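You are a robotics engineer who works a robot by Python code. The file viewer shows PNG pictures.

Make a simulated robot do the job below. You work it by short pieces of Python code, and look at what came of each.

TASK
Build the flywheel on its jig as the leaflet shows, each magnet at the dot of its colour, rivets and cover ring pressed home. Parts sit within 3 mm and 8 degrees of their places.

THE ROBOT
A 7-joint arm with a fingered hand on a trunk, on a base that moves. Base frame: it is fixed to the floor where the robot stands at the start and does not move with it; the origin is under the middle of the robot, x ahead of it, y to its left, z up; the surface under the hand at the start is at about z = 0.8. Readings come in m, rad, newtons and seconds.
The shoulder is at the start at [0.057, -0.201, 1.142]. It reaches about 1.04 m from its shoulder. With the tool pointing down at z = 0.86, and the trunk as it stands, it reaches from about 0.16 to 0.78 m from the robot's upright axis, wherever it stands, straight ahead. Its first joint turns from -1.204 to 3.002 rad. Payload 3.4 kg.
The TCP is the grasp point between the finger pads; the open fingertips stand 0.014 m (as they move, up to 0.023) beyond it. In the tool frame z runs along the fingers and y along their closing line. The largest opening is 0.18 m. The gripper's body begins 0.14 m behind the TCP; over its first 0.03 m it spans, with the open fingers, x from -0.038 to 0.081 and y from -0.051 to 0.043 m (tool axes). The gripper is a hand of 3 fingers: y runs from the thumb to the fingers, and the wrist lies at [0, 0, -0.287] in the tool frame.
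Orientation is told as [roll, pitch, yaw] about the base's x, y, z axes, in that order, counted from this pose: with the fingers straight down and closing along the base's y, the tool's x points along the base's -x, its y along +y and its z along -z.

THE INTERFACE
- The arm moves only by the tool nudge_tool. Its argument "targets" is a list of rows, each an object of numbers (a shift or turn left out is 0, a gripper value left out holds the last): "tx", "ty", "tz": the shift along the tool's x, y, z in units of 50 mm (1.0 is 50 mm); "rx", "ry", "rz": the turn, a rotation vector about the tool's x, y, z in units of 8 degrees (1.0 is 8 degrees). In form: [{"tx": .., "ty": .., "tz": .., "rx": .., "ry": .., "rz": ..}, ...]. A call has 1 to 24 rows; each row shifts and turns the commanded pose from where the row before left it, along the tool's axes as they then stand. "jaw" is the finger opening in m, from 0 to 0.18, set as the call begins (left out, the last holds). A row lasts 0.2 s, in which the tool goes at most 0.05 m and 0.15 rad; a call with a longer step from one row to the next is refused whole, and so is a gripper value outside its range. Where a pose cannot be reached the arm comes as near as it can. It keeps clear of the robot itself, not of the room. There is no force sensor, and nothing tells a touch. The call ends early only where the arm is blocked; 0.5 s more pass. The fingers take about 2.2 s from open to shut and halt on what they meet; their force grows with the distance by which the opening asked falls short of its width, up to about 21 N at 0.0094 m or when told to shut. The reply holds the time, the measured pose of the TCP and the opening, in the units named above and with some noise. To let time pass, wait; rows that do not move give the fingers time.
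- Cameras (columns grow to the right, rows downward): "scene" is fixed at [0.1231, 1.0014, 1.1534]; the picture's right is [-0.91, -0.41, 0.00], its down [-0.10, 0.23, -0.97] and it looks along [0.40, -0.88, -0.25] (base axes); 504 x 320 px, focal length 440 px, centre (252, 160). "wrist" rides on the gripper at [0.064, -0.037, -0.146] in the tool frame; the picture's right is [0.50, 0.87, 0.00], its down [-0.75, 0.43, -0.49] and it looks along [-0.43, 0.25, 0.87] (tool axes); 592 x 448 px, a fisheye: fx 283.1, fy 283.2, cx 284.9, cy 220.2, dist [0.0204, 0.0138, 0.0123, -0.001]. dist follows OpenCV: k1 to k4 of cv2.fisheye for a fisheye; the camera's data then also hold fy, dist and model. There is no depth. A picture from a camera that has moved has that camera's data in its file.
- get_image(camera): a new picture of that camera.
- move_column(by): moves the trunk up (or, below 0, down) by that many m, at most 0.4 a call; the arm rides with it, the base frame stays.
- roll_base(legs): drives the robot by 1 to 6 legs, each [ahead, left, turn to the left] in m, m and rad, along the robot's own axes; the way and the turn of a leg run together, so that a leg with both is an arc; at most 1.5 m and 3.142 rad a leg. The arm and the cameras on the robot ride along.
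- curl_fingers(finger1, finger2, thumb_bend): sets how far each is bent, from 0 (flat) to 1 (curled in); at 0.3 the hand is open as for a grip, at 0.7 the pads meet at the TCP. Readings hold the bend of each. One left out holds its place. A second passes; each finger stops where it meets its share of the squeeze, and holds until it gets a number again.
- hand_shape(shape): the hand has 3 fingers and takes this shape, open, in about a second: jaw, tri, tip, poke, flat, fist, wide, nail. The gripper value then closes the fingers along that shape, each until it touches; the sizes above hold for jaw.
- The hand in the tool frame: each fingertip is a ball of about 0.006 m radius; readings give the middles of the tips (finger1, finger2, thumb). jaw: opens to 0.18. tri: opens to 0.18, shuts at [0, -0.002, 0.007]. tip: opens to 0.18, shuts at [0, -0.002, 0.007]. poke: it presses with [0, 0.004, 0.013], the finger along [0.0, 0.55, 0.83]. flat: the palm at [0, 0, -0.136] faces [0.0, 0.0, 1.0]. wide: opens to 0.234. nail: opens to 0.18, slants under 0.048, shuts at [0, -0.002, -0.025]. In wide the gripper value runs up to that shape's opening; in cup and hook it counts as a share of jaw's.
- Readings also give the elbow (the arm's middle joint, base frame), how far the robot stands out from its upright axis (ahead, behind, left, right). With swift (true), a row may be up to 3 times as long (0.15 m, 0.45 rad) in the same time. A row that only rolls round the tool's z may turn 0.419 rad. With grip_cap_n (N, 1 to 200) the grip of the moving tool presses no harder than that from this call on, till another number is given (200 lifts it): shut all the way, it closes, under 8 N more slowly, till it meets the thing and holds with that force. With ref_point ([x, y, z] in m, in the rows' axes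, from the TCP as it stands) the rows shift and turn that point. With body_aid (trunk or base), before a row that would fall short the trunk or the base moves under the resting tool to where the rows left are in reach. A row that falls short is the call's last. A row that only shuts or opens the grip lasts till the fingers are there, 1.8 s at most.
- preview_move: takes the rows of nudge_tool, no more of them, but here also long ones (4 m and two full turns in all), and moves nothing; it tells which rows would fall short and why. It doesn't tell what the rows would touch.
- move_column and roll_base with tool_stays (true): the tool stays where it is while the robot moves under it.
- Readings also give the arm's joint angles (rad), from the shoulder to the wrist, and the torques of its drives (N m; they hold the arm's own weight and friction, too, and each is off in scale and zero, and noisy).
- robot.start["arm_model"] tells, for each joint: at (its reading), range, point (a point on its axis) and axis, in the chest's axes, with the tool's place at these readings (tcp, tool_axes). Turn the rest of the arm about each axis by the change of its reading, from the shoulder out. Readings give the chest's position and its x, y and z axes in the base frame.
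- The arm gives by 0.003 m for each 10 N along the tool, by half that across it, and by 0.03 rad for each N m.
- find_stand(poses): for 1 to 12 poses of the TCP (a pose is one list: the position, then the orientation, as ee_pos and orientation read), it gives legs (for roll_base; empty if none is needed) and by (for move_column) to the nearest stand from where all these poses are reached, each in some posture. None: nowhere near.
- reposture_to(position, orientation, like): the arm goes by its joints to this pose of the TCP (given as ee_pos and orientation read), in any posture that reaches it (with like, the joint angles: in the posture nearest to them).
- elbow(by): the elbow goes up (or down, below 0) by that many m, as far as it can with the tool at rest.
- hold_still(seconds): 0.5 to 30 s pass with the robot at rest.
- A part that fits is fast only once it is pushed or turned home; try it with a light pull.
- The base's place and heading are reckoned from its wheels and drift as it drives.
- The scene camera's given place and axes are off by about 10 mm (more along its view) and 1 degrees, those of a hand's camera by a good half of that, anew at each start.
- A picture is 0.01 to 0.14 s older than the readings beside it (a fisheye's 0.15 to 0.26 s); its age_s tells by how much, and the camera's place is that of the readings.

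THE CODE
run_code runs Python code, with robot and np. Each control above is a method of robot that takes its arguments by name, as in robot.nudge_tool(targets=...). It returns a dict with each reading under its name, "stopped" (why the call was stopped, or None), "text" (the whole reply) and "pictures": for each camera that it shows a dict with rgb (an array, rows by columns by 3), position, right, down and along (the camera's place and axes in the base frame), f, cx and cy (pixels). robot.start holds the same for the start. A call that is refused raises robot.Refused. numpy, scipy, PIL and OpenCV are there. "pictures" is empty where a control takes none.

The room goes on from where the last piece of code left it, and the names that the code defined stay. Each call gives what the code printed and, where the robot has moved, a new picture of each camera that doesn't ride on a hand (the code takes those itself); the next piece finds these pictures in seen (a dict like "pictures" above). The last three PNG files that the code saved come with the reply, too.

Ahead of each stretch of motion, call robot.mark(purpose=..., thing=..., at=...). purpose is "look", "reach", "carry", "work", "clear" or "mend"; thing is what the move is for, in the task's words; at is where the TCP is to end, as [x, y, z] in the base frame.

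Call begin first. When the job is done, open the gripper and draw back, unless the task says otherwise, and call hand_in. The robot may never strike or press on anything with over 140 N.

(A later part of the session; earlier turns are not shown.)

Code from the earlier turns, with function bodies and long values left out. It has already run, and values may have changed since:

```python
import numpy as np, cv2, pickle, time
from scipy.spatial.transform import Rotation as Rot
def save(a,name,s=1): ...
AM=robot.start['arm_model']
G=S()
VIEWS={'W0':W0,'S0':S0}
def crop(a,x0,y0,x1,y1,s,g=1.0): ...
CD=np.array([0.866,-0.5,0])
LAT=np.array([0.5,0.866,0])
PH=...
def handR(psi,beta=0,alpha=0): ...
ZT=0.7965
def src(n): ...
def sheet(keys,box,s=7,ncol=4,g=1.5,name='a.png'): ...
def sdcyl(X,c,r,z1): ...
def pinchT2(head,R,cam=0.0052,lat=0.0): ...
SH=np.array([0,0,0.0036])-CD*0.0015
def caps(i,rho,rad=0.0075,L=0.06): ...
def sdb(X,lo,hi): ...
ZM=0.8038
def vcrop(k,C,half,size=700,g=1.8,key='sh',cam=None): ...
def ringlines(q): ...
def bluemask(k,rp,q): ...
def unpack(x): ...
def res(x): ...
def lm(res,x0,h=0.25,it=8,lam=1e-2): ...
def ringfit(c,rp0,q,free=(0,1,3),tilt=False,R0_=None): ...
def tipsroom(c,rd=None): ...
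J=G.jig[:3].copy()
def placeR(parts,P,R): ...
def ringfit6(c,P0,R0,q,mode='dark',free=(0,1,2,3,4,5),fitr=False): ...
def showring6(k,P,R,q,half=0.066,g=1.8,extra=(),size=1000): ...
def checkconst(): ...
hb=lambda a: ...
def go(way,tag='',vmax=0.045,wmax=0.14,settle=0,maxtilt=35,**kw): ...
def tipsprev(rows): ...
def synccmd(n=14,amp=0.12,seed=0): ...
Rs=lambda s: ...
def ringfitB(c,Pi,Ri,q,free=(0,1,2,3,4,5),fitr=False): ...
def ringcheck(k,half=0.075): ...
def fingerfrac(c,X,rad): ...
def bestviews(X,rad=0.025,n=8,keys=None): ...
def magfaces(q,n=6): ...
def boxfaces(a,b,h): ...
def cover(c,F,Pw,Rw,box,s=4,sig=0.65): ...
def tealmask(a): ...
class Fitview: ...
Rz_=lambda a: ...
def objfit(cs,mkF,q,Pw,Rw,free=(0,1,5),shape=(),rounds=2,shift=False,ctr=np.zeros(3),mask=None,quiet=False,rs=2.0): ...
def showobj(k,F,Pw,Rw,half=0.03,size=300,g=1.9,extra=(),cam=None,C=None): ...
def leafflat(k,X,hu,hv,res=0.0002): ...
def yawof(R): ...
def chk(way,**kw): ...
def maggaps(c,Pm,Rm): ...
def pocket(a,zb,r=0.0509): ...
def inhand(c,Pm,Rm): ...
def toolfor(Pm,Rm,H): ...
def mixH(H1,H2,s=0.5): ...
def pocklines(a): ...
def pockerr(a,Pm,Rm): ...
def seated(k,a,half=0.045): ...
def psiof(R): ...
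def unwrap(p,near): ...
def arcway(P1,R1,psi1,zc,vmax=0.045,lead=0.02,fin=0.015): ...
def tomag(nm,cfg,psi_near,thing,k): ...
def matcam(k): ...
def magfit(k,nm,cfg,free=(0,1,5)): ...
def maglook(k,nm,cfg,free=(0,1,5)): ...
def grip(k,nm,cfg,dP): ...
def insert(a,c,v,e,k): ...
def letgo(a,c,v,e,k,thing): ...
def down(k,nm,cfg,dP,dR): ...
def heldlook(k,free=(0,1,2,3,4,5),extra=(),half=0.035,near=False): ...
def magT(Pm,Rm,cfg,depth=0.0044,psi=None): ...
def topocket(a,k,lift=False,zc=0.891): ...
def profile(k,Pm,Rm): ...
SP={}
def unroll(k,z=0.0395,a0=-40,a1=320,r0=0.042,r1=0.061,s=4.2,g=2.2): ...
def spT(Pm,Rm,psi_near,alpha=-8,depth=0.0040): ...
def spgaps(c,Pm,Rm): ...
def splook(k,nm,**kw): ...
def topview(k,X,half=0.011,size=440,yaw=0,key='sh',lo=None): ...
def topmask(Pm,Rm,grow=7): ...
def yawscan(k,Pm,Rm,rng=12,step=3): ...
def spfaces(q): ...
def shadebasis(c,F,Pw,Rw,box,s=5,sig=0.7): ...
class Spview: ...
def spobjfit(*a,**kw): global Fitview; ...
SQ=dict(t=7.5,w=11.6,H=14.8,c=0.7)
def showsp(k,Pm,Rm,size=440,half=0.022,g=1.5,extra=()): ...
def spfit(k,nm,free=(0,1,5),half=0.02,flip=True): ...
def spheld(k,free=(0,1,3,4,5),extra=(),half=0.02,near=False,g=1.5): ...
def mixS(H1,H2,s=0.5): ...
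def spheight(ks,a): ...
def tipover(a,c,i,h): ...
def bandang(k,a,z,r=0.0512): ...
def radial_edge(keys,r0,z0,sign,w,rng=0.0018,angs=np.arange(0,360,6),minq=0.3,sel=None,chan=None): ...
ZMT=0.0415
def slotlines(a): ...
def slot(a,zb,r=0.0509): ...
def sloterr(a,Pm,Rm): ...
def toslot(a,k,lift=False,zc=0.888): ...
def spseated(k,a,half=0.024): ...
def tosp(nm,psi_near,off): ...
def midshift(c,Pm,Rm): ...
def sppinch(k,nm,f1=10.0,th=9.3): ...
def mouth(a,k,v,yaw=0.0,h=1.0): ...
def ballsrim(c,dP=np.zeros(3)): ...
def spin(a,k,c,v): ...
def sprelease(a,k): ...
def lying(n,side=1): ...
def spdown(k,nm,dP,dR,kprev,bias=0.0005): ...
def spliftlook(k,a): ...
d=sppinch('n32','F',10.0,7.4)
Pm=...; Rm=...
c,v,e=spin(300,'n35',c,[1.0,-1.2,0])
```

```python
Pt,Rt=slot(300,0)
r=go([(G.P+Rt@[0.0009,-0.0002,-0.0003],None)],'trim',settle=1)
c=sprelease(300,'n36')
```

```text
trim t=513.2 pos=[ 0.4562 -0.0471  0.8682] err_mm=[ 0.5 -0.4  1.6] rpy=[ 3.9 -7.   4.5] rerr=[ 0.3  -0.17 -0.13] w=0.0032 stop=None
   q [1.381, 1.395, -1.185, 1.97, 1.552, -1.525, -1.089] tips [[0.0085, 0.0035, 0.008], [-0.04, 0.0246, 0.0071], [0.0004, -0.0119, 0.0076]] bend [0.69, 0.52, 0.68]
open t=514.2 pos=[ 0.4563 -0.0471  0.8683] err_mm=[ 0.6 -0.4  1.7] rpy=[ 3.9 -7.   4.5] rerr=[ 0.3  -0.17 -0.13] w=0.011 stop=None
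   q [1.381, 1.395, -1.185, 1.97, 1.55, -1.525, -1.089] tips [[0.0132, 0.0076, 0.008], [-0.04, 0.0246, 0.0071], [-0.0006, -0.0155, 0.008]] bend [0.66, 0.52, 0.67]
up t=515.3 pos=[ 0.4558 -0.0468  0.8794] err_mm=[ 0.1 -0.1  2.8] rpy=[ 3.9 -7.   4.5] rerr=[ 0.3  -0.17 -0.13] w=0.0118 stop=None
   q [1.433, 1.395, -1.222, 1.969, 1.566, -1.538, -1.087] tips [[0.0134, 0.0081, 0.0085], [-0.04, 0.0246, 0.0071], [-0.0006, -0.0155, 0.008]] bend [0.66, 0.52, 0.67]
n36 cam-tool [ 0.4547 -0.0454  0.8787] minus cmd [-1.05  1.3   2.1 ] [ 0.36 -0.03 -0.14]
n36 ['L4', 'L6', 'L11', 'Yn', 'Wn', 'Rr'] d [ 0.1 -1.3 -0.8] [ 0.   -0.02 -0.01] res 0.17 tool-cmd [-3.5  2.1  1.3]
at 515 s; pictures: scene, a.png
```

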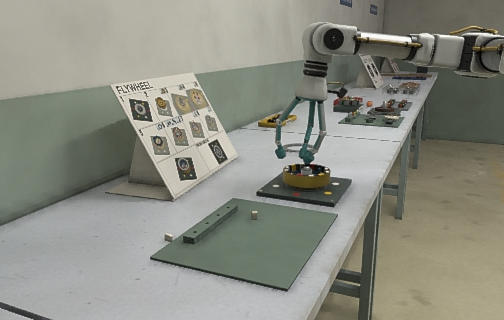

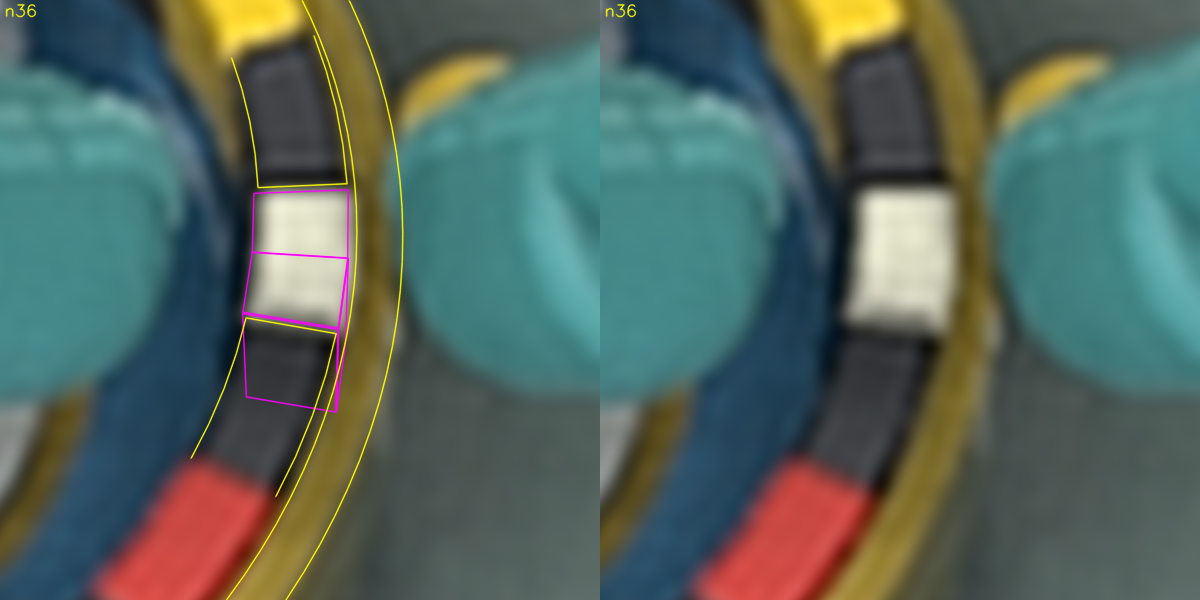

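```python
SP['B']=(np.r_[0.4612,0.2368,0.8125],Rz_(-57.5))
tosp('B',2.5,np.array([-0.003,0.0042,0.0025]))
dP,dR=splook('n37','B')
if np.abs(dP[:2]).max()<0.003: dP,dR=spdown('n38','B',dP-[0,0,0.0003],dR,'n37',bias=0.0008)
```

```text
reach t=518.4 pos=[0.4668 0.2329 0.8435] err_mm=[ 0.7 -0.9  5.1] rpy=[ 4.1 -6.9  2.4] rerr=[ 0.11 -0.01  0.16] w=0.0118 stop=None
   q [1.447, 0.934, -1.333, 2.197, 1.381, -1.576, -0.382] tips [[0.0134, 0.0081, 0.0085], [-0.04, 0.0246, 0.0071], [-0.0006, -0.0155, 0.008]] bend [0.66, 0.52, 0.67]
n37 cam-tool [0.466  0.2328 0.843 ] minus cmd [-0.16 -1.04  4.53] [ 0.04 -0.08  0.08]
n37 [('rk0', np.float32(2.78), [-1.3, 0.4]), ('rk1', np.float32(2.85), [-1.6, 0.7]), ('rk3', np.float32(2.96), [-2.2, 0.5])]
n37 ['rk0', 'rk1', 'rk3', 'L3', 'L6', 'L13', 'Wf', 'Rl'] d [-0.4  1.6 -1.3] [ 0.14  0.02 -0.03] res 0.19 tool-cmd [-3.2  2.6  3.3]
  pos [0.4608 0.2369 0.8125] rpy [  0.    0.  -58.7] {} fit 0.11 
  flipped:  pos [0.4607 0.2371 0.8125] rpy [  0.    0.  120.3] {} fit 0.142 
  moved [-0.4  0.1  0. ]
  to go [ -0.2   1.6 -14.8] [-0.17  0.06 -1.28]
  tips in the spacer frame (n,t,z) [[-12.2, -3.2, 17.9], [15.2, -2.3, 17.9]]
down t=519.8 pos=[0.4673 0.2367 0.8267] err_mm=[1.8 0.6 3.3] rpy=[ 4.2 -7.   1.1] rerr=[ 0.39 -0.19  0.19] w=0.0118 stop=None
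   q [1.421, 0.927, -1.349, 2.196, 1.346, -1.559, -0.354] tips [[0.0134, 0.0081, 0.0085], [-0.04, 0.0246, 0.0071], [-0.0006, -0.0155, 0.008]] bend [0.66, 0.52, 0.67]
n38 cam-tool [0.466  0.2362 0.8267] minus cmd [0.46 0.06 3.29] [ 0.48 -0.05  0.16]
n38 [('rk0', np.float32(2.77), [-1.5, -0.5]), ('rk1', np.float32(2.73), [-1.8, -0.3]), ('rk3', np.float32(2.99), [-2.1, -0.5])]
n38 ['rk0', 'rk1', 'rk3', 'L3', 'L6', 'Wf', 'Rl'] d [-0.7  1.5  0.2] [ 0.02 -0.04 -0.08] res 0.2 tool-cmd [-2.8  3.7  3.5]
  pos [0.4608 0.237  0.8125] rpy [  0.    0.  -57.7] {} fit 0.248 
  flipped:  pos [0.4607 0.2372 0.8125] rpy [  0.    0.  121.6] {} fit 0.276 
  moved [0.  0.2 0. ]
  to go [ 0.1 -1.5  0. ] [-0.33  0.03  1.05]
  tips in the spacer frame (n,t,z) [[-15.2, -1.2, 3.1], [12.3, -1.4, 3.0]]
at 520 s; pictures: scene, a.png
```

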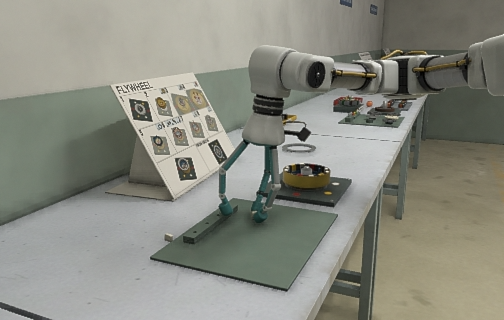

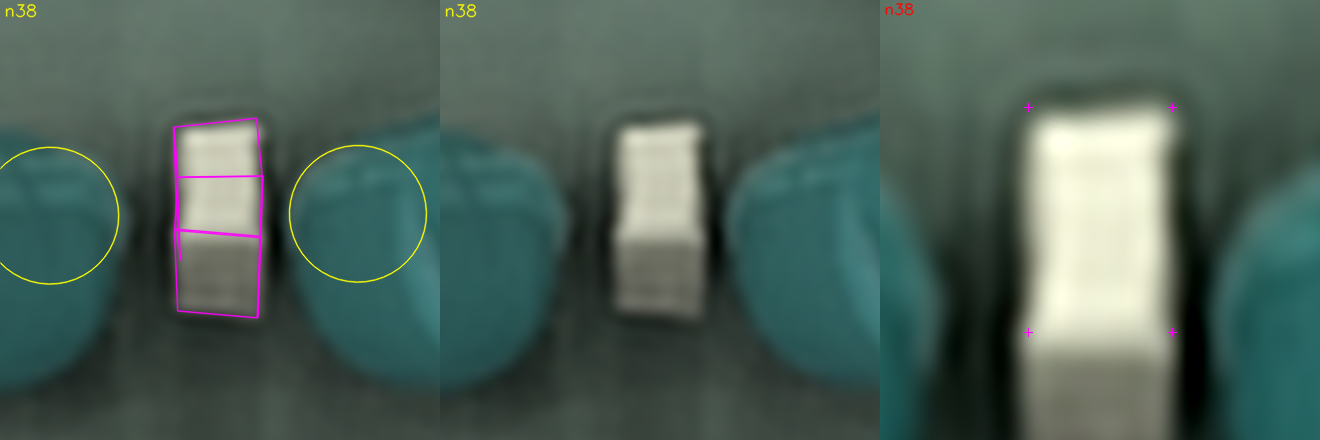

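```python
d=sppinch('n39','B',9.4,8.0)
if d<18.3: c,Pm,Rm=spliftlook('n40',240)
```

```text
pinch t=521.2 pos=[0.467  0.2362 0.8265] err_mm=[1.5 0.1 3.1] rpy=[ 4.2 -7.   1.1] rerr=[ 0.39 -0.19  0.19] w=0.0033 stop=None
   q [1.421, 0.929, -1.349, 2.196, 1.346, -1.559, -0.354] tips [[0.0084, 0.0049, 0.0085], [-0.04, 0.0246, 0.0071], [0.0002, -0.0106, 0.008]] bend [0.68, 0.52, 0.69]
wait t=521.8 pos=[0.467  0.2362 0.8266] err_mm=[1.5 0.1 3.2] rpy=[ 4.2 -7.   1.1] rerr=[ 0.39 -0.19  0.19] w=0.0016 stop=None
   q [1.421, 0.929, -1.349, 2.196, 1.346, -1.559, -0.354] tips [[0.0081, 0.0069, 0.0078], [-0.04, 0.0246, 0.0071], [0.0005, -0.0094, 0.0079]] bend [0.68, 0.52, 0.7]
n39 cam-tool [0.4658 0.2356 0.8267] minus cmd [ 0.27 -0.46  3.29] [ 0.47 -0.06  0.16]
n39 [('rk0', np.float32(2.76), [-1.8, -0.2]), ('rk1', np.float32(2.85), [-2.2, -0.0]), ('rk3', np.float32(3.03), [-2.3, -0.2])]
n39 ['rk0', 'rk1', 'rk3', 'L3', 'L6', 'Wf', 'Rl'] d [-1.   1.6  0.1] [ 0.02 -0.05 -0.04] res 0.16 tool-cmd [-3.3  3.2  3.4]
  pos [0.4613 0.2384 0.8125] rpy [  0.    0.  -53.9] {} fit 0.427 
  moved [0.5 1.4 0. ]
  to go [1.  0.5 0.1] [-0.32  0.03  4.72]
  tips in the spacer frame (n,t,z) [[-10.3, 1.5, 3.6], [7.5, -1.5, 3.3]]
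  tip distance 18.0
lift t=523.5 pos=[0.4669 0.2359 0.8628] err_mm=[ 1.4 -0.2  4.4] rpy=[ 4.2 -7.   1.1] rerr=[ 0.39 -0.19  0.19] w=0.002 stop=None
   q [1.471, 0.927, -1.304, 2.201, 1.419, -1.611, -0.351] tips [[0.0089, 0.0055, 0.0078], [-0.04, 0.0246, 0.0071], [-0.0006, -0.0075, 0.008]] bend [0.68, 0.52, 0.7]
n40 cam-tool [0.4656 0.2358 0.8617] minus cmd [ 0.09 -0.3   3.37] [ 0.45 -0.06  0.02]
n40 [('rk0', np.float32(2.74), [-1.2, 0.4]), ('rk1', np.float32(2.87), [-1.2, 0.6]), ('rk2', np.float32(2.8), [-1.2, 0.4]), ('rk3', np.float32(2.95), [-1.0, 0.5])]
n40 ['rk0', 'rk1', 'rk2', 'rk3', 'L3', 'L4', 'L6', 'L13', 'Wf', 'Rl'] d [-1.   0.5 -0.1] [ 0.   -0.08  0.07] res 0.43 tool-cmd [-3.5  2.3  3.3]
  pos [0.4605 0.2389 0.8474] rpy [  0.   -0.  -47.7] {} fit 0.467 
  vs expected [-0.6  1.4  0. ] [0.  0.  6.2]
  tips in the spacer frame (n,t,z) [[-8.1, 0.7, 3.4], [8.0, -0.7, 3.5]]
at 524 s; pictures: scene, a.png
```

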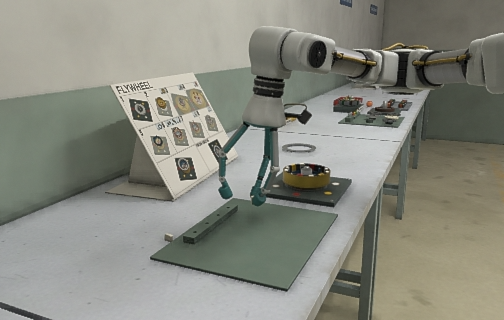

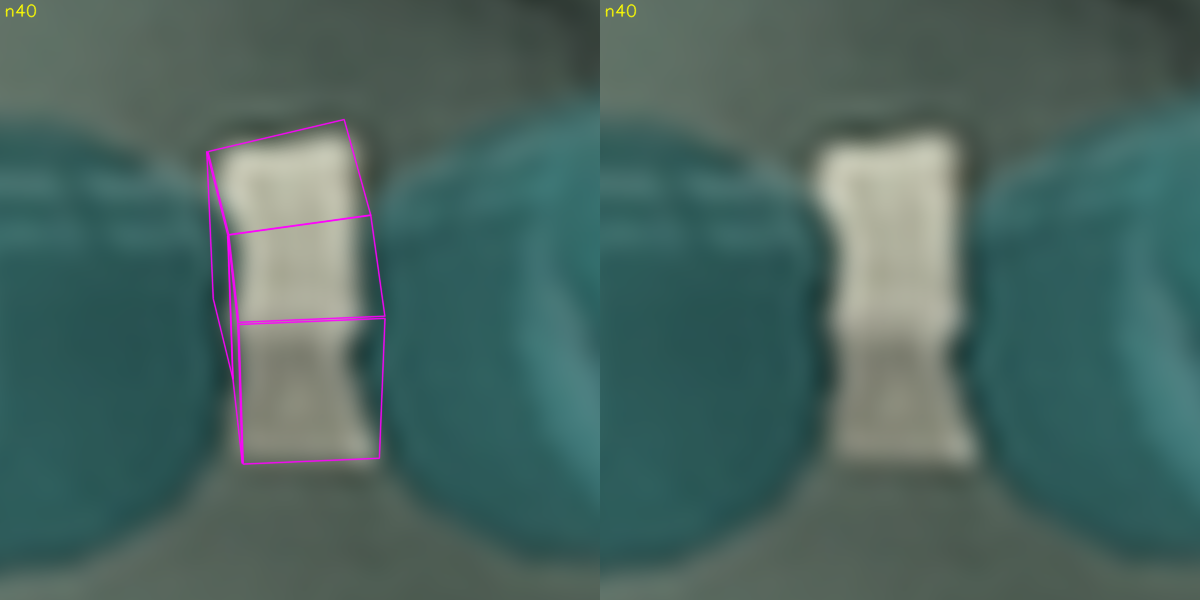

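```python
q1,Pm,Rm=spobjfit([c],spfaces,SQ,Pm,Rz_(-50.5),rounds=2,free=(0,1),rs=4); G.H=inhand(c,Pm,Rm); G.offj=np.array([-0.0033,0.0024,0.001])
c,v,e=toslot(240,'n41')
```

```text
pos [0.4606 0.2389 0.8474] rpy [  0.    0.  -50.5] {} fit 0.492 
[[-5.0, 53.0, 58.0], [-11.0, 24.0, 58.0], [-17.0, -3.0, 58.0], [-21.0, -26.0, 54.0], [-25.0, -44.0, 49.0], [-25.0, -44.0, 44.0]]
carry t=526.8 pos=[ 0.4029 -0.0514  0.8763] err_mm=[-0.8 -0.2  1.7] rpy=[  4.2  -6.9 -68. ] rerr=[0.32 0.14 0.11] w=0.0019 stop=None
   q [1.398, 1.489, -1.222, 2.199, 1.44, -1.6, 0.312] tips [[0.0089, 0.0055, 0.0078], [-0.04, 0.0246, 0.0071], [-0.0006, -0.0075, 0.008]] bend [0.68, 0.52, 0.7]
n41 cam-tool [ 0.4027 -0.0509  0.8755] minus cmd [-0.92  0.31  0.89] [0.36 0.27 0.05]
n41 ['L4', 'L6', 'L11', 'L13', 'L14', 'Rl', 'Yn', 'Wn'] d [-0.4  0.4 -0.1] [ 0.01 -0.02 -0.01] res 0.18 tool-cmd [-4.   2.8  0.8]
  pos [ 0.3993 -0.0471  0.861 ] rpy [-3.000e-01 -1.000e-01 -1.178e+02] {} fit 0.767 
  vs expected [-0.3 -0.3  0. ] [ 0.  -0.   1.8]
  tips in the spacer frame (n,t,z) [[-8.4, 0.6, 3.3], [7.6, -0.5, 3.5]]
  bottom: radial 0.4 tangential -1.0 over the magnets 2.6; tilt about n -0.3, top outward -0.1, yaw 1.8
  bottom: radial -0.0 tangential -0.9 over the magnets 2.6; tilt about n -0.3, top outward -0.1, yaw 0.0
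at 527 s; pictures: scene, a.png
```

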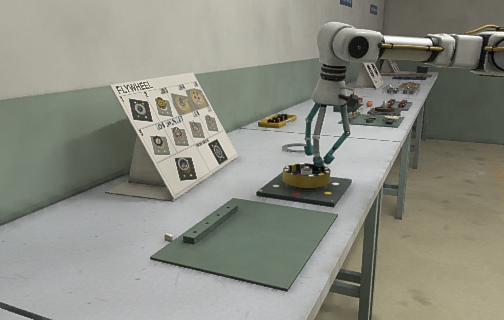

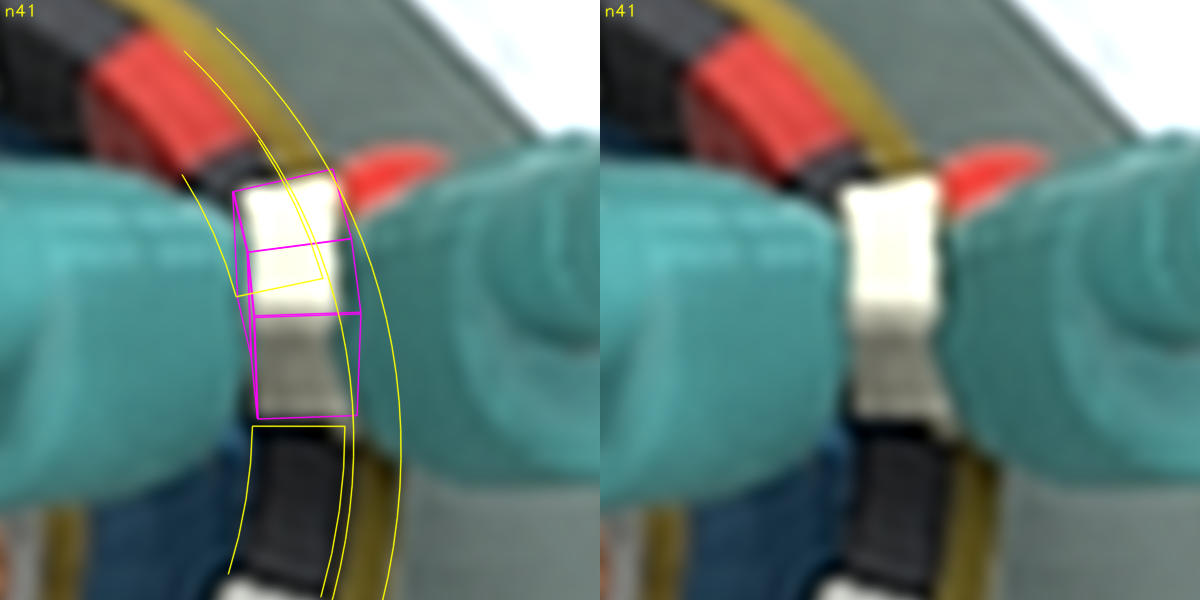

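```python
c,v,e=spin(240,'n42',c,[0.1,-0.8,0])
```

```text
in t=528.7 pos=[ 0.405  -0.0511  0.8688] err_mm=[0.6 0.4 2.5] rpy=[  4.2  -6.9 -68. ] rerr=[0.32 0.14 0.11] w=0.0019 stop=None
   q [1.384, 1.487, -1.229, 2.197, 1.426, -1.583, 0.312] tips [[0.0089, 0.0055, 0.0078], [-0.04, 0.0246, 0.0071], [-0.0006, -0.0075, 0.008]] bend [0.68, 0.52, 0.7]
  F [-0.  -0.  -0.2]
n42 cam-tool [ 0.4038 -0.052   0.8676] minus cmd [-0.59 -0.51  1.3 ] [0.28 0.25 0.18]
n42 ['L4', 'L6', 'L11', 'L13', 'L14', 'Rl', 'Yn', 'Wn'] d [-0.4  1.5  0.2] [ 0.07  0.01 -0.1 ] res 0.16 tool-cmd [-3.6  3.1  1.5]
  bottom: radial -0.5 tangential 0.1 over the magnets -5.0; tilt about n -0.3, top outward -0.1, yaw 0.1
  rim clearance [ 8.6 16.5  1.4]
at 529 s; pictures: scene, a.png
```

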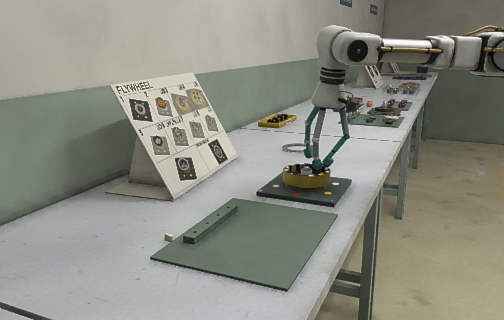

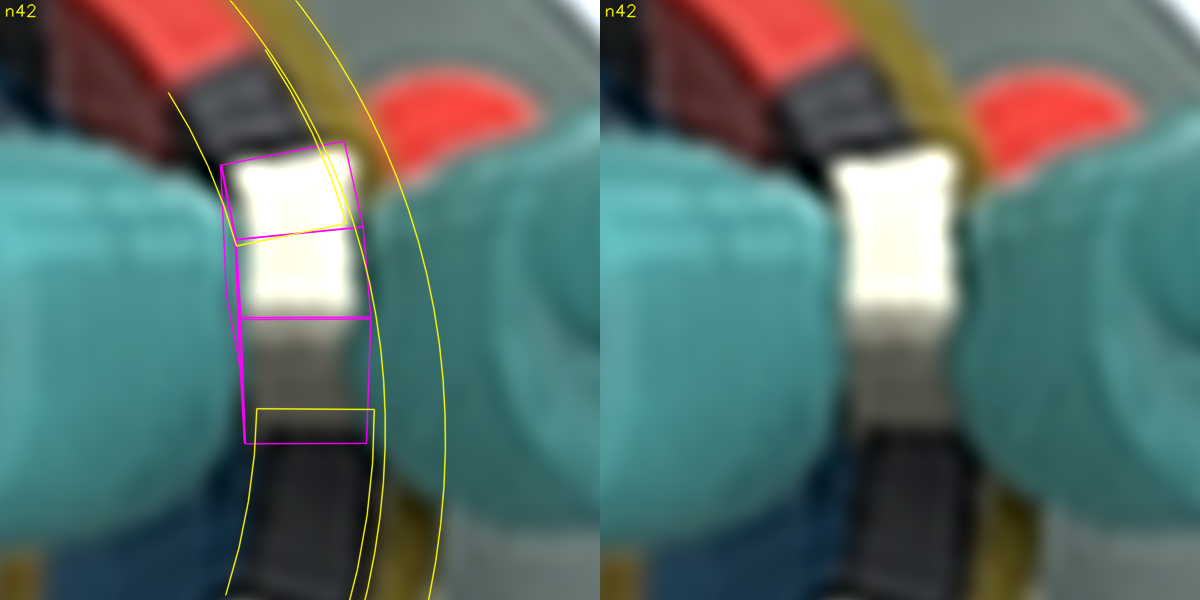

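```python
c=sprelease(240,'n43')
save(crop(VIEWS['n43']['sh'],0,0,592,448,2,1.3),'b.png')
```

```text
open t=530.1 pos=[ 0.405  -0.0512  0.8689] err_mm=[0.6 0.3 2.6] rpy=[  4.2  -6.9 -68. ] rerr=[0.32 0.14 0.11] w=0.0097 stop=None
   q [1.384, 1.487, -1.229, 2.197, 1.426, -1.583, 0.312] tips [[0.0122, 0.0084, 0.0074], [-0.04, 0.0246, 0.0071], [0.0004, -0.0131, 0.0064]] bend [0.66, 0.52, 0.67]
up t=531.3 pos=[ 0.4053 -0.0528  0.8786] err_mm=[ 0.9 -1.3  2.3] rpy=[  4.2  -6.9 -68. ] rerr=[0.32 0.14 0.11] w=0.0117 stop=None
   q [1.398, 1.485, -1.213, 2.194, 1.443, -1.607, 0.307] tips [[0.0122, 0.0084, 0.0074], [-0.04, 0.0246, 0.0071], [0.0002, -0.0152, 0.0073]] bend [0.66, 0.52, 0.66]
n43 cam-tool [ 0.4044 -0.0528  0.879 ] minus cmd [-0.02 -1.29  2.72] [0.28 0.22 0.18]
n43 ['L4', 'L6', 'L7', 'L11', 'L13', 'Rl', 'Yn', 'Wn'] d [-1.   1.4 -1.2] [ 0.03  0.04 -0.08] res 0.17 tool-cmd [-3.6  2.2  1.6]
at 531 s; pictures: scene, a.png, b.png
```

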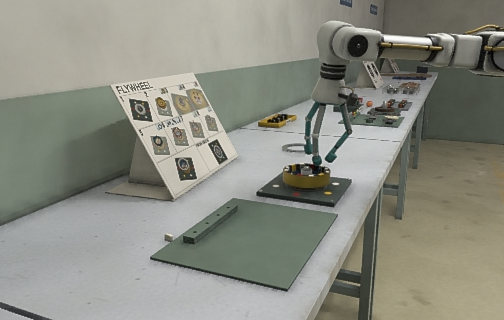

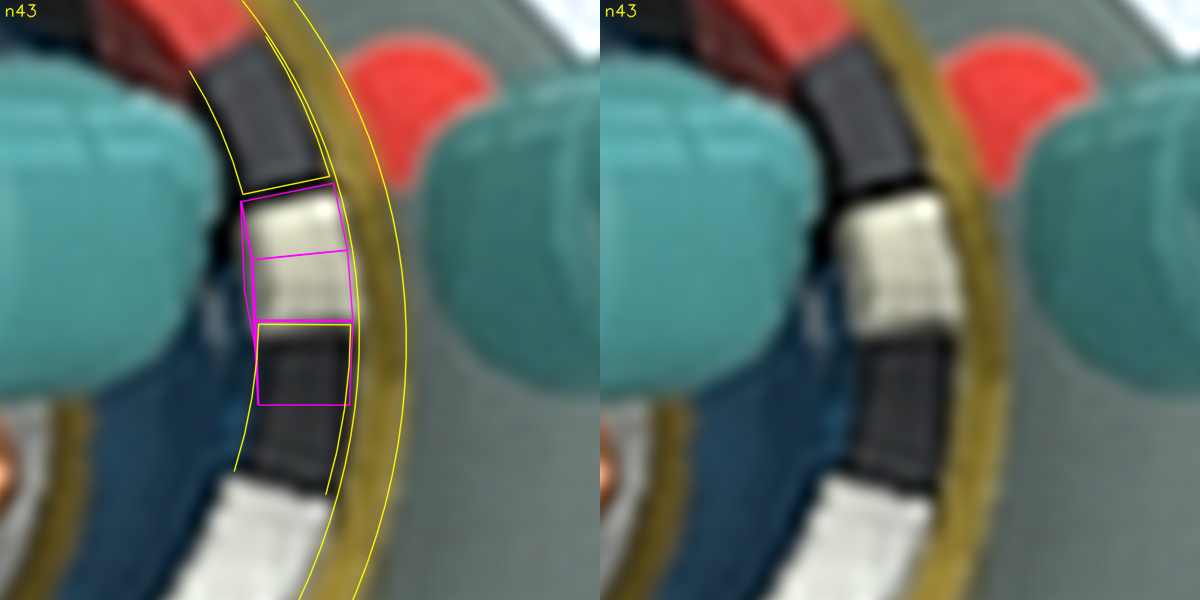

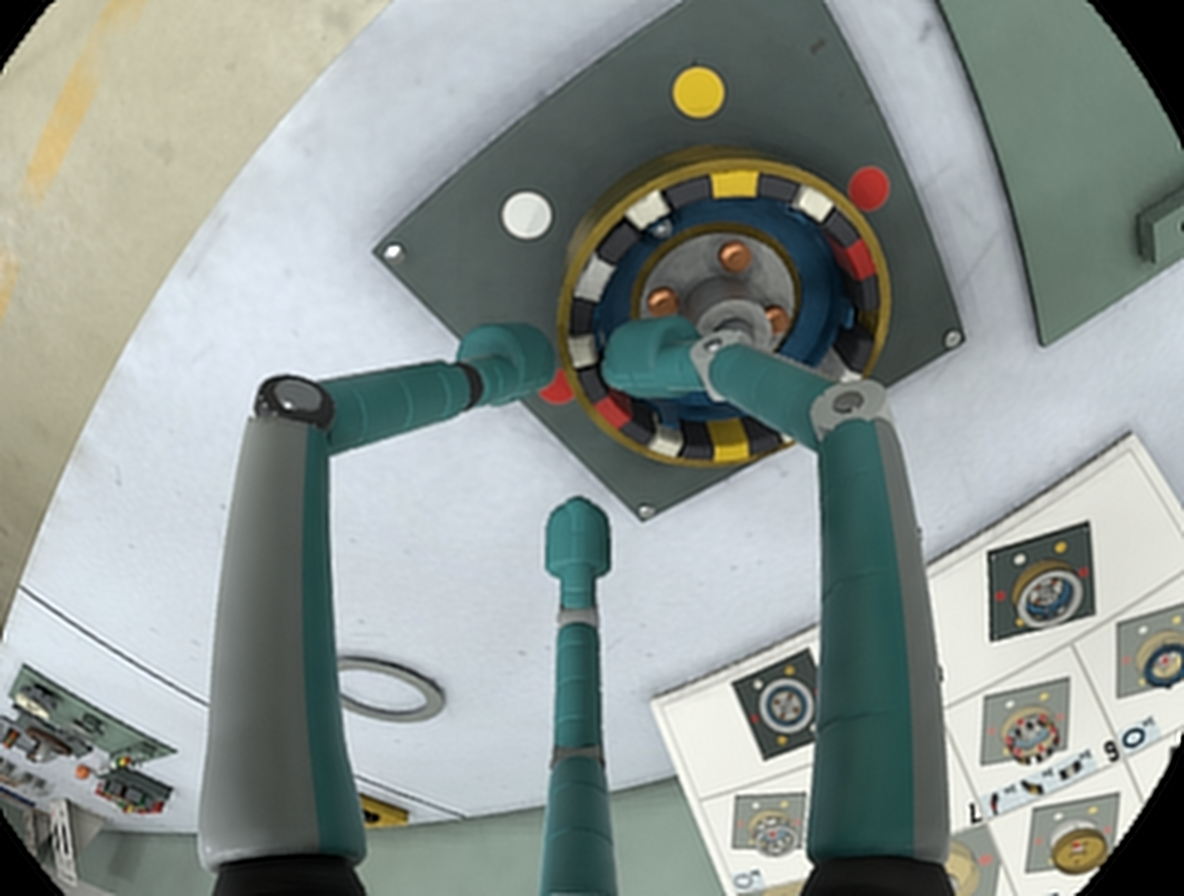

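```python
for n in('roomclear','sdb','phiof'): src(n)
print(PH,SH,AM['range'] if 'range' in AM else AM.keys())
print([ (t,np.round(P,3).tolist(),round(float(np.degrees(np.arccos(-R[2,2]))))) for t,P,R,rd_ in G.log if np.degrees(np.arccos(np.clip(-R[2,2],-1,1)))>22][::3])
```

```text
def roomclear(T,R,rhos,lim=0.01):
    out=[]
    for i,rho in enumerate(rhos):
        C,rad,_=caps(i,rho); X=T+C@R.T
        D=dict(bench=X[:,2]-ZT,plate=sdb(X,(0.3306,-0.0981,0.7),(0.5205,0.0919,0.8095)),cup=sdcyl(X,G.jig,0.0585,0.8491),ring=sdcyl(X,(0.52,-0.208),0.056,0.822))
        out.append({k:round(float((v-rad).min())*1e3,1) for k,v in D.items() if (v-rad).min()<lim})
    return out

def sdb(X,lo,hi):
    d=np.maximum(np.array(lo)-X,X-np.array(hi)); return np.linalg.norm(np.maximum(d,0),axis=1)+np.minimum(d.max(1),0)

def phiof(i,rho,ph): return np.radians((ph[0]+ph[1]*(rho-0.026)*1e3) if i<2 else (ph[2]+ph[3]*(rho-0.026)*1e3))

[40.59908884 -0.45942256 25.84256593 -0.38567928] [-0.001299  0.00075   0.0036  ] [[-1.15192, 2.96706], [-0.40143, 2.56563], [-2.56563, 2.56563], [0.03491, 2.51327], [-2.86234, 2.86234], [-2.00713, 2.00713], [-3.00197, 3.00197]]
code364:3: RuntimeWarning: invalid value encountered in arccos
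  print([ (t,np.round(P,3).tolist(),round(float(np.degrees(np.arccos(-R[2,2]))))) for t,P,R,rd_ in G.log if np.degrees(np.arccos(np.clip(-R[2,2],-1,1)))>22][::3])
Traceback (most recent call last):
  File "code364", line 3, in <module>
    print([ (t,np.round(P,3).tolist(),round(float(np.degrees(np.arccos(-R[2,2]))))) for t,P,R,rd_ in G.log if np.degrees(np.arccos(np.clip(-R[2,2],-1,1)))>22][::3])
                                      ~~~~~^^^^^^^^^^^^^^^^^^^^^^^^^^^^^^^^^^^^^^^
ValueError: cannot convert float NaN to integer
at 531 s; pictures: none, as the robot has not moved
```

```python
p=robot.get_image(camera='scene'); im=p['pictures']['scene']['rgb']
save(cv2.resize(im,None,fx=2.5,fy=2.5,interpolation=cv2.INTER_CUBIC),'scene.png')
print(bestviews(SP['C'][0],0.02,8))
```

```text
[(np.float64(0.15834462998007284), 'n15', np.float64(-136.57137958120984), np.float64(76.6662462885032)), (np.float64(0.19692210609862454), 'u2', np.float64(-53.0164820203459), np.float64(55.519618793274894)), (np.float64(0.24375842921527724), 'm29', np.float64(148.630596755778), np.float64(46.80212693072912)), (np.float64(0.24525004829237068), 'n31', np.float64(156.79123290022883), np.float64(39.220127796755)), (np.float64(0.24584956568398328), 'm2', np.float64(-142.8770177748723), np.float64(46.07334457712051)), (np.float64(0.27306239835634327), 'd10', np.float64(-104.3515546084161), np.float64(35.77121574819079)), (np.float64(0.28190610893191953), 's3', np.float64(-114.92735557791272), np.float64(33.28792131232119)), (np.float64(0.30425203746778967), 'W19', np.float64(-163.4314191530032), np.float64(51.75390638640691))]
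at 531 s; pictures: scene.png
```

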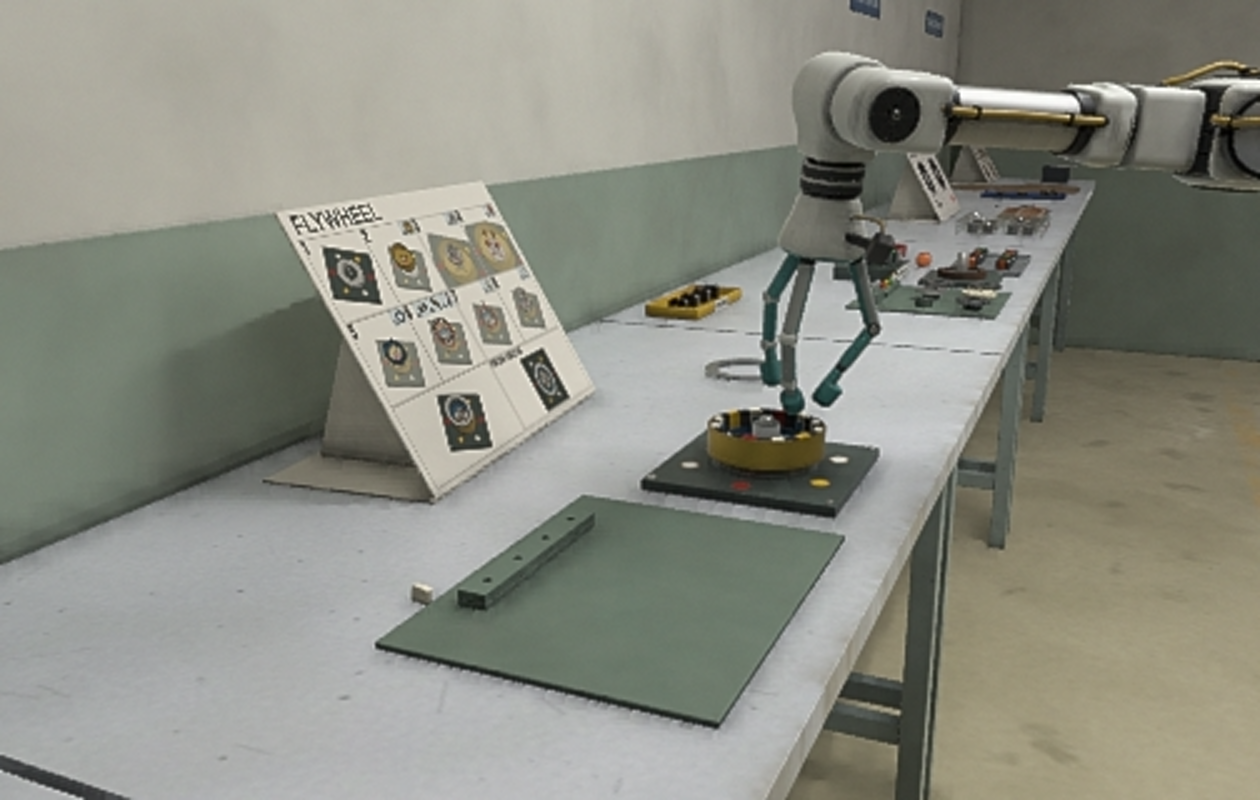

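```python
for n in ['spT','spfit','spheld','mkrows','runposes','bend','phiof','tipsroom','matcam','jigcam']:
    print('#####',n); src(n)
ks=['n15','u2','m29','n31','m2','d10']
save(sheet([showsp(k,*SP['C'],size=440,half=0.025) for k in ks],3),'a.png')
```

```text
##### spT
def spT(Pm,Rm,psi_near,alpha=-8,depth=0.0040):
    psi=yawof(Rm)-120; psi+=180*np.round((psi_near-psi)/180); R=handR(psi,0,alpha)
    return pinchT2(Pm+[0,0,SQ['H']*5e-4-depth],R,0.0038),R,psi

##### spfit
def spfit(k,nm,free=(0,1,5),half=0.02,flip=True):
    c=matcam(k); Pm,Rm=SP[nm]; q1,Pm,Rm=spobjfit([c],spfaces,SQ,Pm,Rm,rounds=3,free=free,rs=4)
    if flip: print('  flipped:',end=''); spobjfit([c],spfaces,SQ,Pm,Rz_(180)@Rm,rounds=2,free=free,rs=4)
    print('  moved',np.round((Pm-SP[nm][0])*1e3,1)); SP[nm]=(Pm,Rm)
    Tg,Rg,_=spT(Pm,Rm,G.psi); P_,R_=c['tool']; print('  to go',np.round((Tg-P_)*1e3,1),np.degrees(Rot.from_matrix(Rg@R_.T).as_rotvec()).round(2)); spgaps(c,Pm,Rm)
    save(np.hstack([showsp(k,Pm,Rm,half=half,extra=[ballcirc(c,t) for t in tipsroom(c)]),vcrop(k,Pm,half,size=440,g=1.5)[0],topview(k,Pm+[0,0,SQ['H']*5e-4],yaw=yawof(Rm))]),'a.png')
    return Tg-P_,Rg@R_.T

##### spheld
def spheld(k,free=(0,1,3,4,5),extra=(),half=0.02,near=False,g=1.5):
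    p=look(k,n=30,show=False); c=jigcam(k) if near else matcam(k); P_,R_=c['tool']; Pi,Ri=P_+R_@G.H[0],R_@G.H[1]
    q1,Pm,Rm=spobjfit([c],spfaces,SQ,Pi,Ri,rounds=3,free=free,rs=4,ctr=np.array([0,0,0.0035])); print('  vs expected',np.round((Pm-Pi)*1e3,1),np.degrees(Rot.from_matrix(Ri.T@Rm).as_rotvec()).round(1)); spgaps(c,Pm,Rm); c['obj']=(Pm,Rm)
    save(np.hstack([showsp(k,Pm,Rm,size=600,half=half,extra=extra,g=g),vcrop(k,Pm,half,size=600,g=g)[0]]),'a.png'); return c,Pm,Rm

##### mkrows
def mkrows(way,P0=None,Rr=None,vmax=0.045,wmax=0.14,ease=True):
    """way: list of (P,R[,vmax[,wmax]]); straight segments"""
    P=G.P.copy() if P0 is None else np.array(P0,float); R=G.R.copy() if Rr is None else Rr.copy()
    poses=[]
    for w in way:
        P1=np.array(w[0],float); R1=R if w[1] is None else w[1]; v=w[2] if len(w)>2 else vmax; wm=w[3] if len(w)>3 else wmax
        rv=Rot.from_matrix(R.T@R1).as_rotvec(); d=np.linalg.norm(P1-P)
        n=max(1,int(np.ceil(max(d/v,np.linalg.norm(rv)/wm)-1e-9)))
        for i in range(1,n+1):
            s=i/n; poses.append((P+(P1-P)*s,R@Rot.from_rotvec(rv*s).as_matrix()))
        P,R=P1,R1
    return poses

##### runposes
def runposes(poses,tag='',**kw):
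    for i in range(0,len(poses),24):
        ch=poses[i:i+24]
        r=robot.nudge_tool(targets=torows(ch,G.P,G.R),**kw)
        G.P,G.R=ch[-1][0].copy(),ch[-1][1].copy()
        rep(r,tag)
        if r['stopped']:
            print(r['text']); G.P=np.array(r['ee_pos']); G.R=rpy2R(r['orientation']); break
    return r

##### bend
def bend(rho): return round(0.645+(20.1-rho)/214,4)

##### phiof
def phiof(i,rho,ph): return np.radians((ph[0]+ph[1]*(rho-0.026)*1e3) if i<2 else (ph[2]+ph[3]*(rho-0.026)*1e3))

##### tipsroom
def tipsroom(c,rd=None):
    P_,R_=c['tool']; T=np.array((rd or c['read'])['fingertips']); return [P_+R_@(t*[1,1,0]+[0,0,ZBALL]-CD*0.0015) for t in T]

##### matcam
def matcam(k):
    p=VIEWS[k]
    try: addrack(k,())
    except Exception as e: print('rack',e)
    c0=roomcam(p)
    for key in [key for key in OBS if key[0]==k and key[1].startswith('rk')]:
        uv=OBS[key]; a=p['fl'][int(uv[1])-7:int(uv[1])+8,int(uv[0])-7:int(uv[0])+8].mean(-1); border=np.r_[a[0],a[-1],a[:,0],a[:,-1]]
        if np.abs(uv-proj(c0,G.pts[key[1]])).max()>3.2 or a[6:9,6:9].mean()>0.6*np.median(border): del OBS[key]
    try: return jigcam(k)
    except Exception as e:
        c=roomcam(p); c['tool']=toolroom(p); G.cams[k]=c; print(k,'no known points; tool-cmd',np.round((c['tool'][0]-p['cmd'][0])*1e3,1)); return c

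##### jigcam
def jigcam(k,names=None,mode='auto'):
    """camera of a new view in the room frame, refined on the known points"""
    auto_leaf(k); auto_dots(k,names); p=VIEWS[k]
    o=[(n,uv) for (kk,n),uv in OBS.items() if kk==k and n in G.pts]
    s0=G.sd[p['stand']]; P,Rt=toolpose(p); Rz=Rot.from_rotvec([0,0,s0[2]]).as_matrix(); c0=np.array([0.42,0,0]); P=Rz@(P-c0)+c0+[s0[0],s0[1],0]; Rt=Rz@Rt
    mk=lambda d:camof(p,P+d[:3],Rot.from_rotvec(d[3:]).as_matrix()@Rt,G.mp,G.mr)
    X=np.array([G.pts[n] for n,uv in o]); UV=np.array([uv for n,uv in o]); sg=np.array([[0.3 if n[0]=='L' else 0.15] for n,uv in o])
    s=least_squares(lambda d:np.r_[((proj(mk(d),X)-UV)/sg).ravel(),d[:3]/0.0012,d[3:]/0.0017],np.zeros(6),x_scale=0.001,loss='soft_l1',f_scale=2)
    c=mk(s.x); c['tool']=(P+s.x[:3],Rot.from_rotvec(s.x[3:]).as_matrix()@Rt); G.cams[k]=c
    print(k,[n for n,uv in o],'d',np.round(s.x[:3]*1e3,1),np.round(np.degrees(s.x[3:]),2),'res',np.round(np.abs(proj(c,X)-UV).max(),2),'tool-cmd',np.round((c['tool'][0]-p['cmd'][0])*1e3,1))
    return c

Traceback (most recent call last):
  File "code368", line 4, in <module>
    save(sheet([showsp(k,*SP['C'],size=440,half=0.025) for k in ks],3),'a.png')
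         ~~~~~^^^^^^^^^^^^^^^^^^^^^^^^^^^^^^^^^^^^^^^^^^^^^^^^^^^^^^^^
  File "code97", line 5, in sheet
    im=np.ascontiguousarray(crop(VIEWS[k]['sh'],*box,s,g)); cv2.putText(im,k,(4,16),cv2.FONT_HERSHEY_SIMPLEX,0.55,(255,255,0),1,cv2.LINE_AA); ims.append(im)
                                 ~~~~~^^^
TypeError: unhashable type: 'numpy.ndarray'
at 531 s; pictures: none, as the robot has not moved
```

```python
ks=['n15','u2','m29','n31','m2','d10']
def grid(ims,n): 
    ims=list(ims)
    while len(ims)%n: ims.append(np.zeros_like(ims[0]))
    return np.vstack([np.hstack(ims[i:i+n]) for i in range(0,len(ims),n)])
save(grid([showsp(k,*SP['C'],size=440,half=0.025) for k in ks],3),'a.png')
save(grid([vcrop(k,SP['C'][0],0.025,size=440,g=1.5)[0] for k in ks],3),'b.png')
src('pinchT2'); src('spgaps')
```

```text
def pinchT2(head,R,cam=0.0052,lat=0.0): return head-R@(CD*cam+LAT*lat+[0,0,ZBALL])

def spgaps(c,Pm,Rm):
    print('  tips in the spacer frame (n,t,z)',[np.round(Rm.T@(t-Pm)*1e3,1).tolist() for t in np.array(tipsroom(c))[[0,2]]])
at 531 s; pictures: a.png, b.png
```

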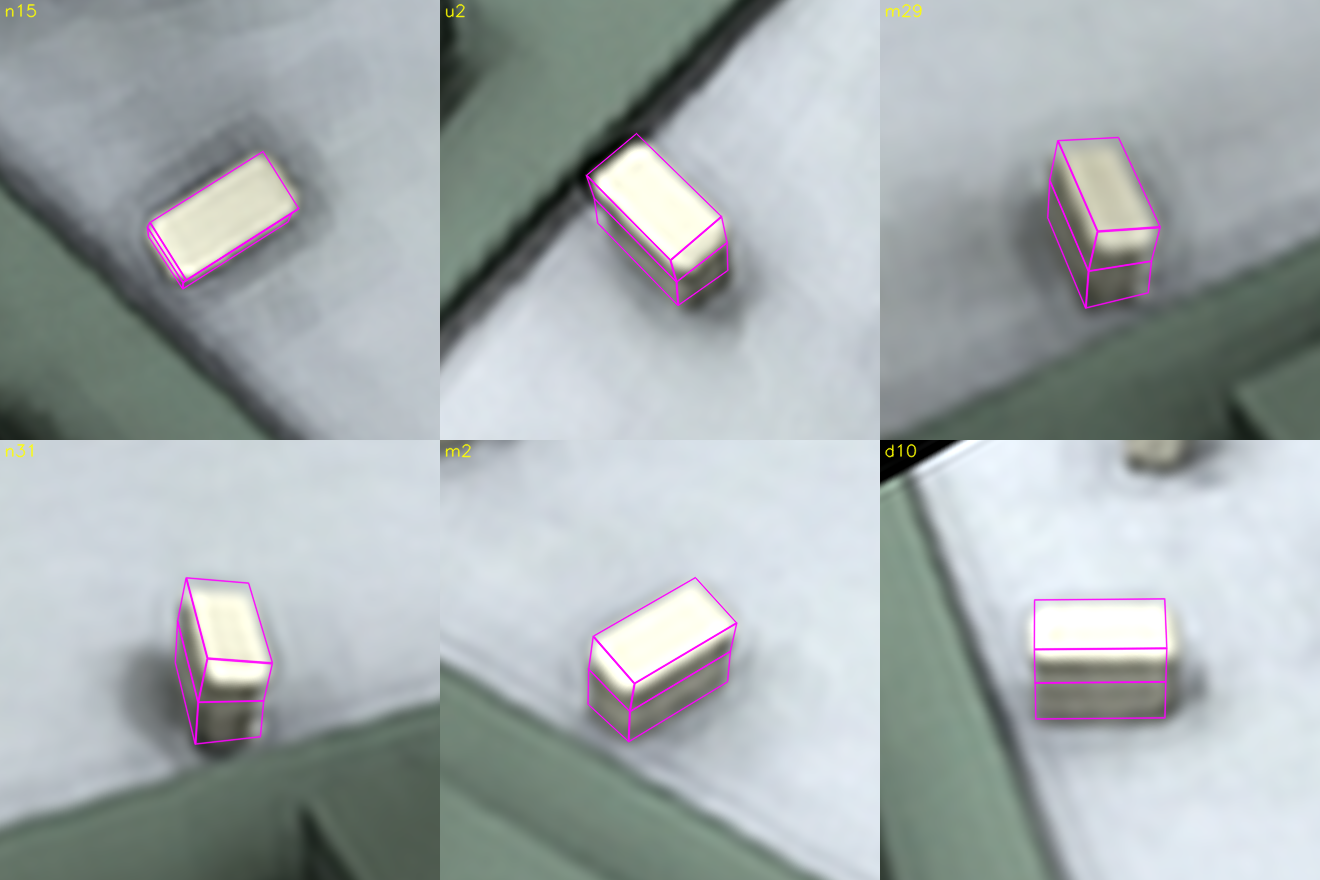

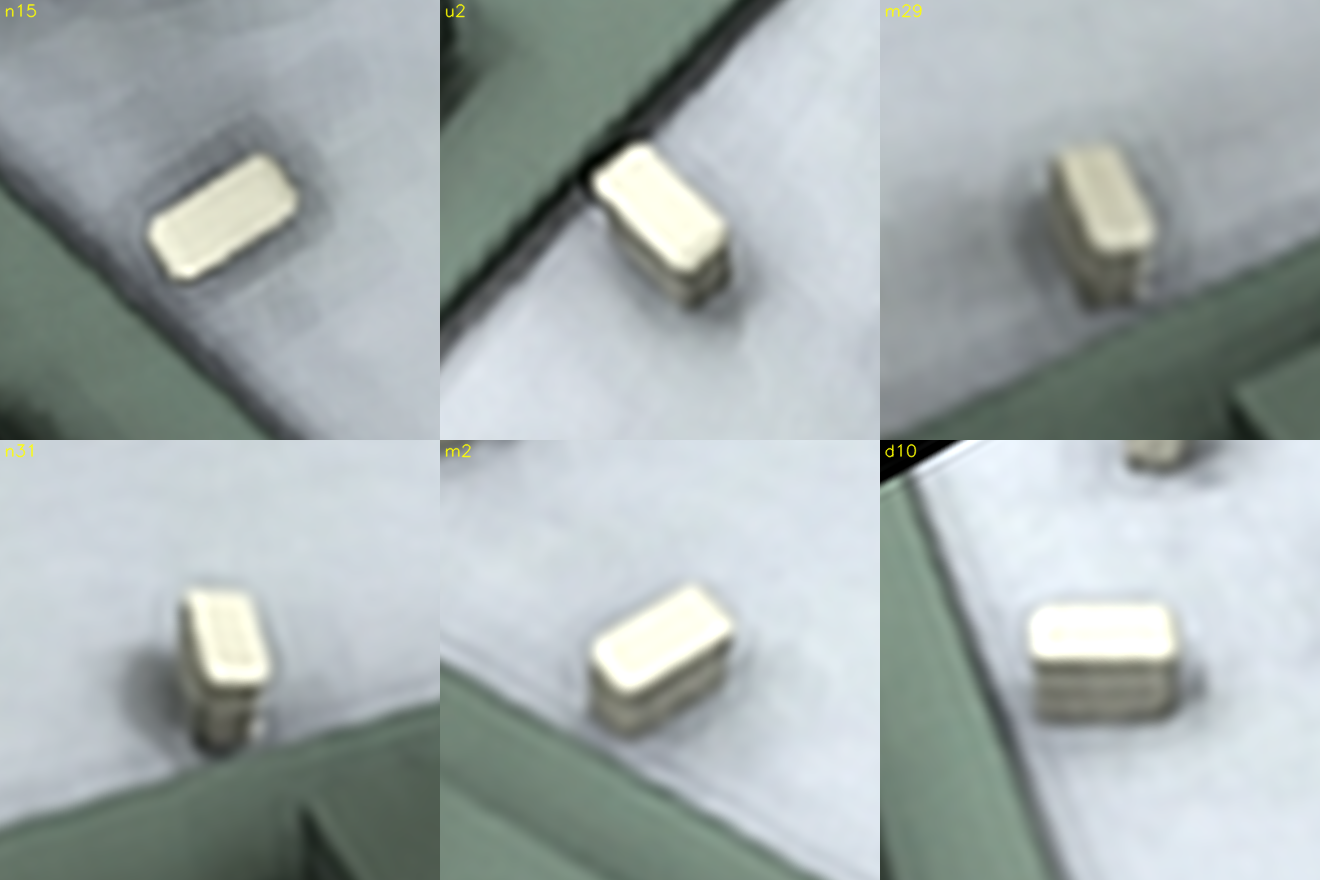

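```python
def clear2(T,R,rhos,lim=0.012):
    out=[]
    for i,rho in enumerate(rhos):
        C,rad,_=caps(i,rho); X=T+C@R.T
        D=dict(bench=X[:,2]-ZT,mat=sdb(X,(0.31,0.138,0.7),(0.560,0.46,ZM)),rack=sdb(X,(0.513,0.208,0.7),(0.537,0.39,0.817)),plate=sdb(X,(0.3306,-0.0981,0.7),(0.5205,0.0919,0.8095)),cup=sdcyl(X,J,0.0588,0.8511))
        out.append({k:(round(float((v-rad).min())*1e3,1),int(np.argmin(v-rad))) for k,v in D.items() if (v-rad).min()<lim})
    return out
PC,RC=SP['C']; print(PC,RC, 'lowest', min((V@RC.T+PC)[:,2].min() for V,n,g in spfaces(SQ)))
PC0=np.r_[PC[:2],ZT+0.0058]
for al in(-25,-30,-35,-40,-45):
    R=handR(-43.5,0,0); R=Rot.from_rotvec(np.radians(4)*(R@(-CD))).as_matrix()@handR(-43.5,0,al)
    T=pinchT2(PC0+[0,0,0.0025],R,0.0038)
    print(al,np.round(T,4),'pinch axis',np.round(R@LAT,3))
    print('  closed',clear2(T,R,(11,30,11))); print('  open  ',clear2(T,R,(16,30,16)))
print([ (k,np.round(v,4)) for k,v in G.pts.items() if k.startswith('rk')])
for k in ['n15','n31','n30','n29']:
    if k in G.cams: print(k,np.round(G.cams[k]['tool'][0],4),np.round((G.cams[k]['tool'][0]-G.cams[k]['cmd'][0])*1e3,1))
```

```text
[0.5730418  0.38069593 0.80506668] [[ 2.32516795e-01 -2.66631500e-02  9.72226834e-01]
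 [ 9.65896970e-01 -1.10761271e-01 -2.34040560e-01]
 [ 1.13925339e-01  9.93489314e-01  2.22044605e-16]] lowest 0.799279272794954
-25 [0.5719 0.3802 0.816 ] pinch axis [0.233 0.97  0.07 ]
  closed [{'bench': (2.8, 0), 'mat': (2.5, 19)}, {}, {'bench': (1.5, 0), 'mat': (-2.8, 11), 'rack': (1.4, 37)}]
  open   [{'bench': (2.0, 0), 'mat': (1.4, 17)}, {}, {'bench': (0.1, 0), 'mat': (-4.9, 8), 'rack': (-0.8, 35)}]
-30 [0.5709 0.3804 0.8159] pinch axis [0.233 0.97  0.07 ]
  closed [{'bench': (2.8, 0), 'mat': (1.5, 21)}, {}, {'bench': (1.4, 0), 'mat': (-3.5, 11), 'rack': (-1.3, 38)}]
  open   [{'bench': (1.8, 0), 'mat': (0.4, 19)}, {}, {'bench': (-0.1, 0), 'mat': (-5.6, 9), 'rack': (-3.5, 36)}]
-35 [0.57   0.3807 0.8156] pinch axis [0.233 0.97  0.07 ]
  closed [{'bench': (2.4, 9), 'mat': (0.3, 23)}, {}, {'bench': (1.4, 0), 'mat': (-4.3, 11), 'rack': (-4.0, 38)}]
  open   [{'bench': (1.6, 0), 'mat': (-0.8, 21)}, {}, {'bench': (-0.3, 0), 'mat': (-6.4, 9), 'rack': (-6.2, 36)}]
-40 [0.5691 0.3809 0.8153] pinch axis [0.233 0.97  0.07 ]
  closed [{'bench': (1.9, 9), 'mat': (-1.0, 25)}, {}, {'bench': (1.4, 0), 'mat': (-5.0, 11), 'rack': (-6.8, 39)}]
  open   [{'bench': (0.9, 9), 'mat': (-2.1, 23)}, {}, {'bench': (-0.5, 0), 'mat': (-7.2, 9), 'rack': (-8.5, 37)}]
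-45 [0.5682 0.3811 0.815 ] pinch axis [0.233 0.97  0.07 ]
  closed [{'bench': (1.4, 10), 'mat': (-2.4, 27)}, {}, {'bench': (1.2, 9), 'mat': (-5.8, 12), 'rack': (-9.0, 40)}]
  open   [{'bench': (0.2, 10), 'mat': (-3.5, 25)}, {}, {'bench': (-0.7, 0), 'mat': (-7.8, 10), 'rack': (-10.4, 39)}]
[('rk0', array([0.5247, 0.3654, 0.8174])), ('rk1', array([0.525 , 0.3205, 0.817 ])), ('rk3', array([0.5252, 0.2302, 0.817 ])), ('rk2', array([0.5251, 0.2754, 0.817 ]))]
n15 [0.5951 0.436  0.8203] [-4.   4.5  4.1]
n31 [0.4686 0.5175 0.8211] [-1.8  3.5  4. ]
n30 [0.4687 0.5176 0.8333] [-2.2  3.7  3.4]
n29 [ 0.4768 -0.0027  0.8772] [-2.1  1.5  0.6]
at 531 s; pictures: none, as the robot has not moved
```

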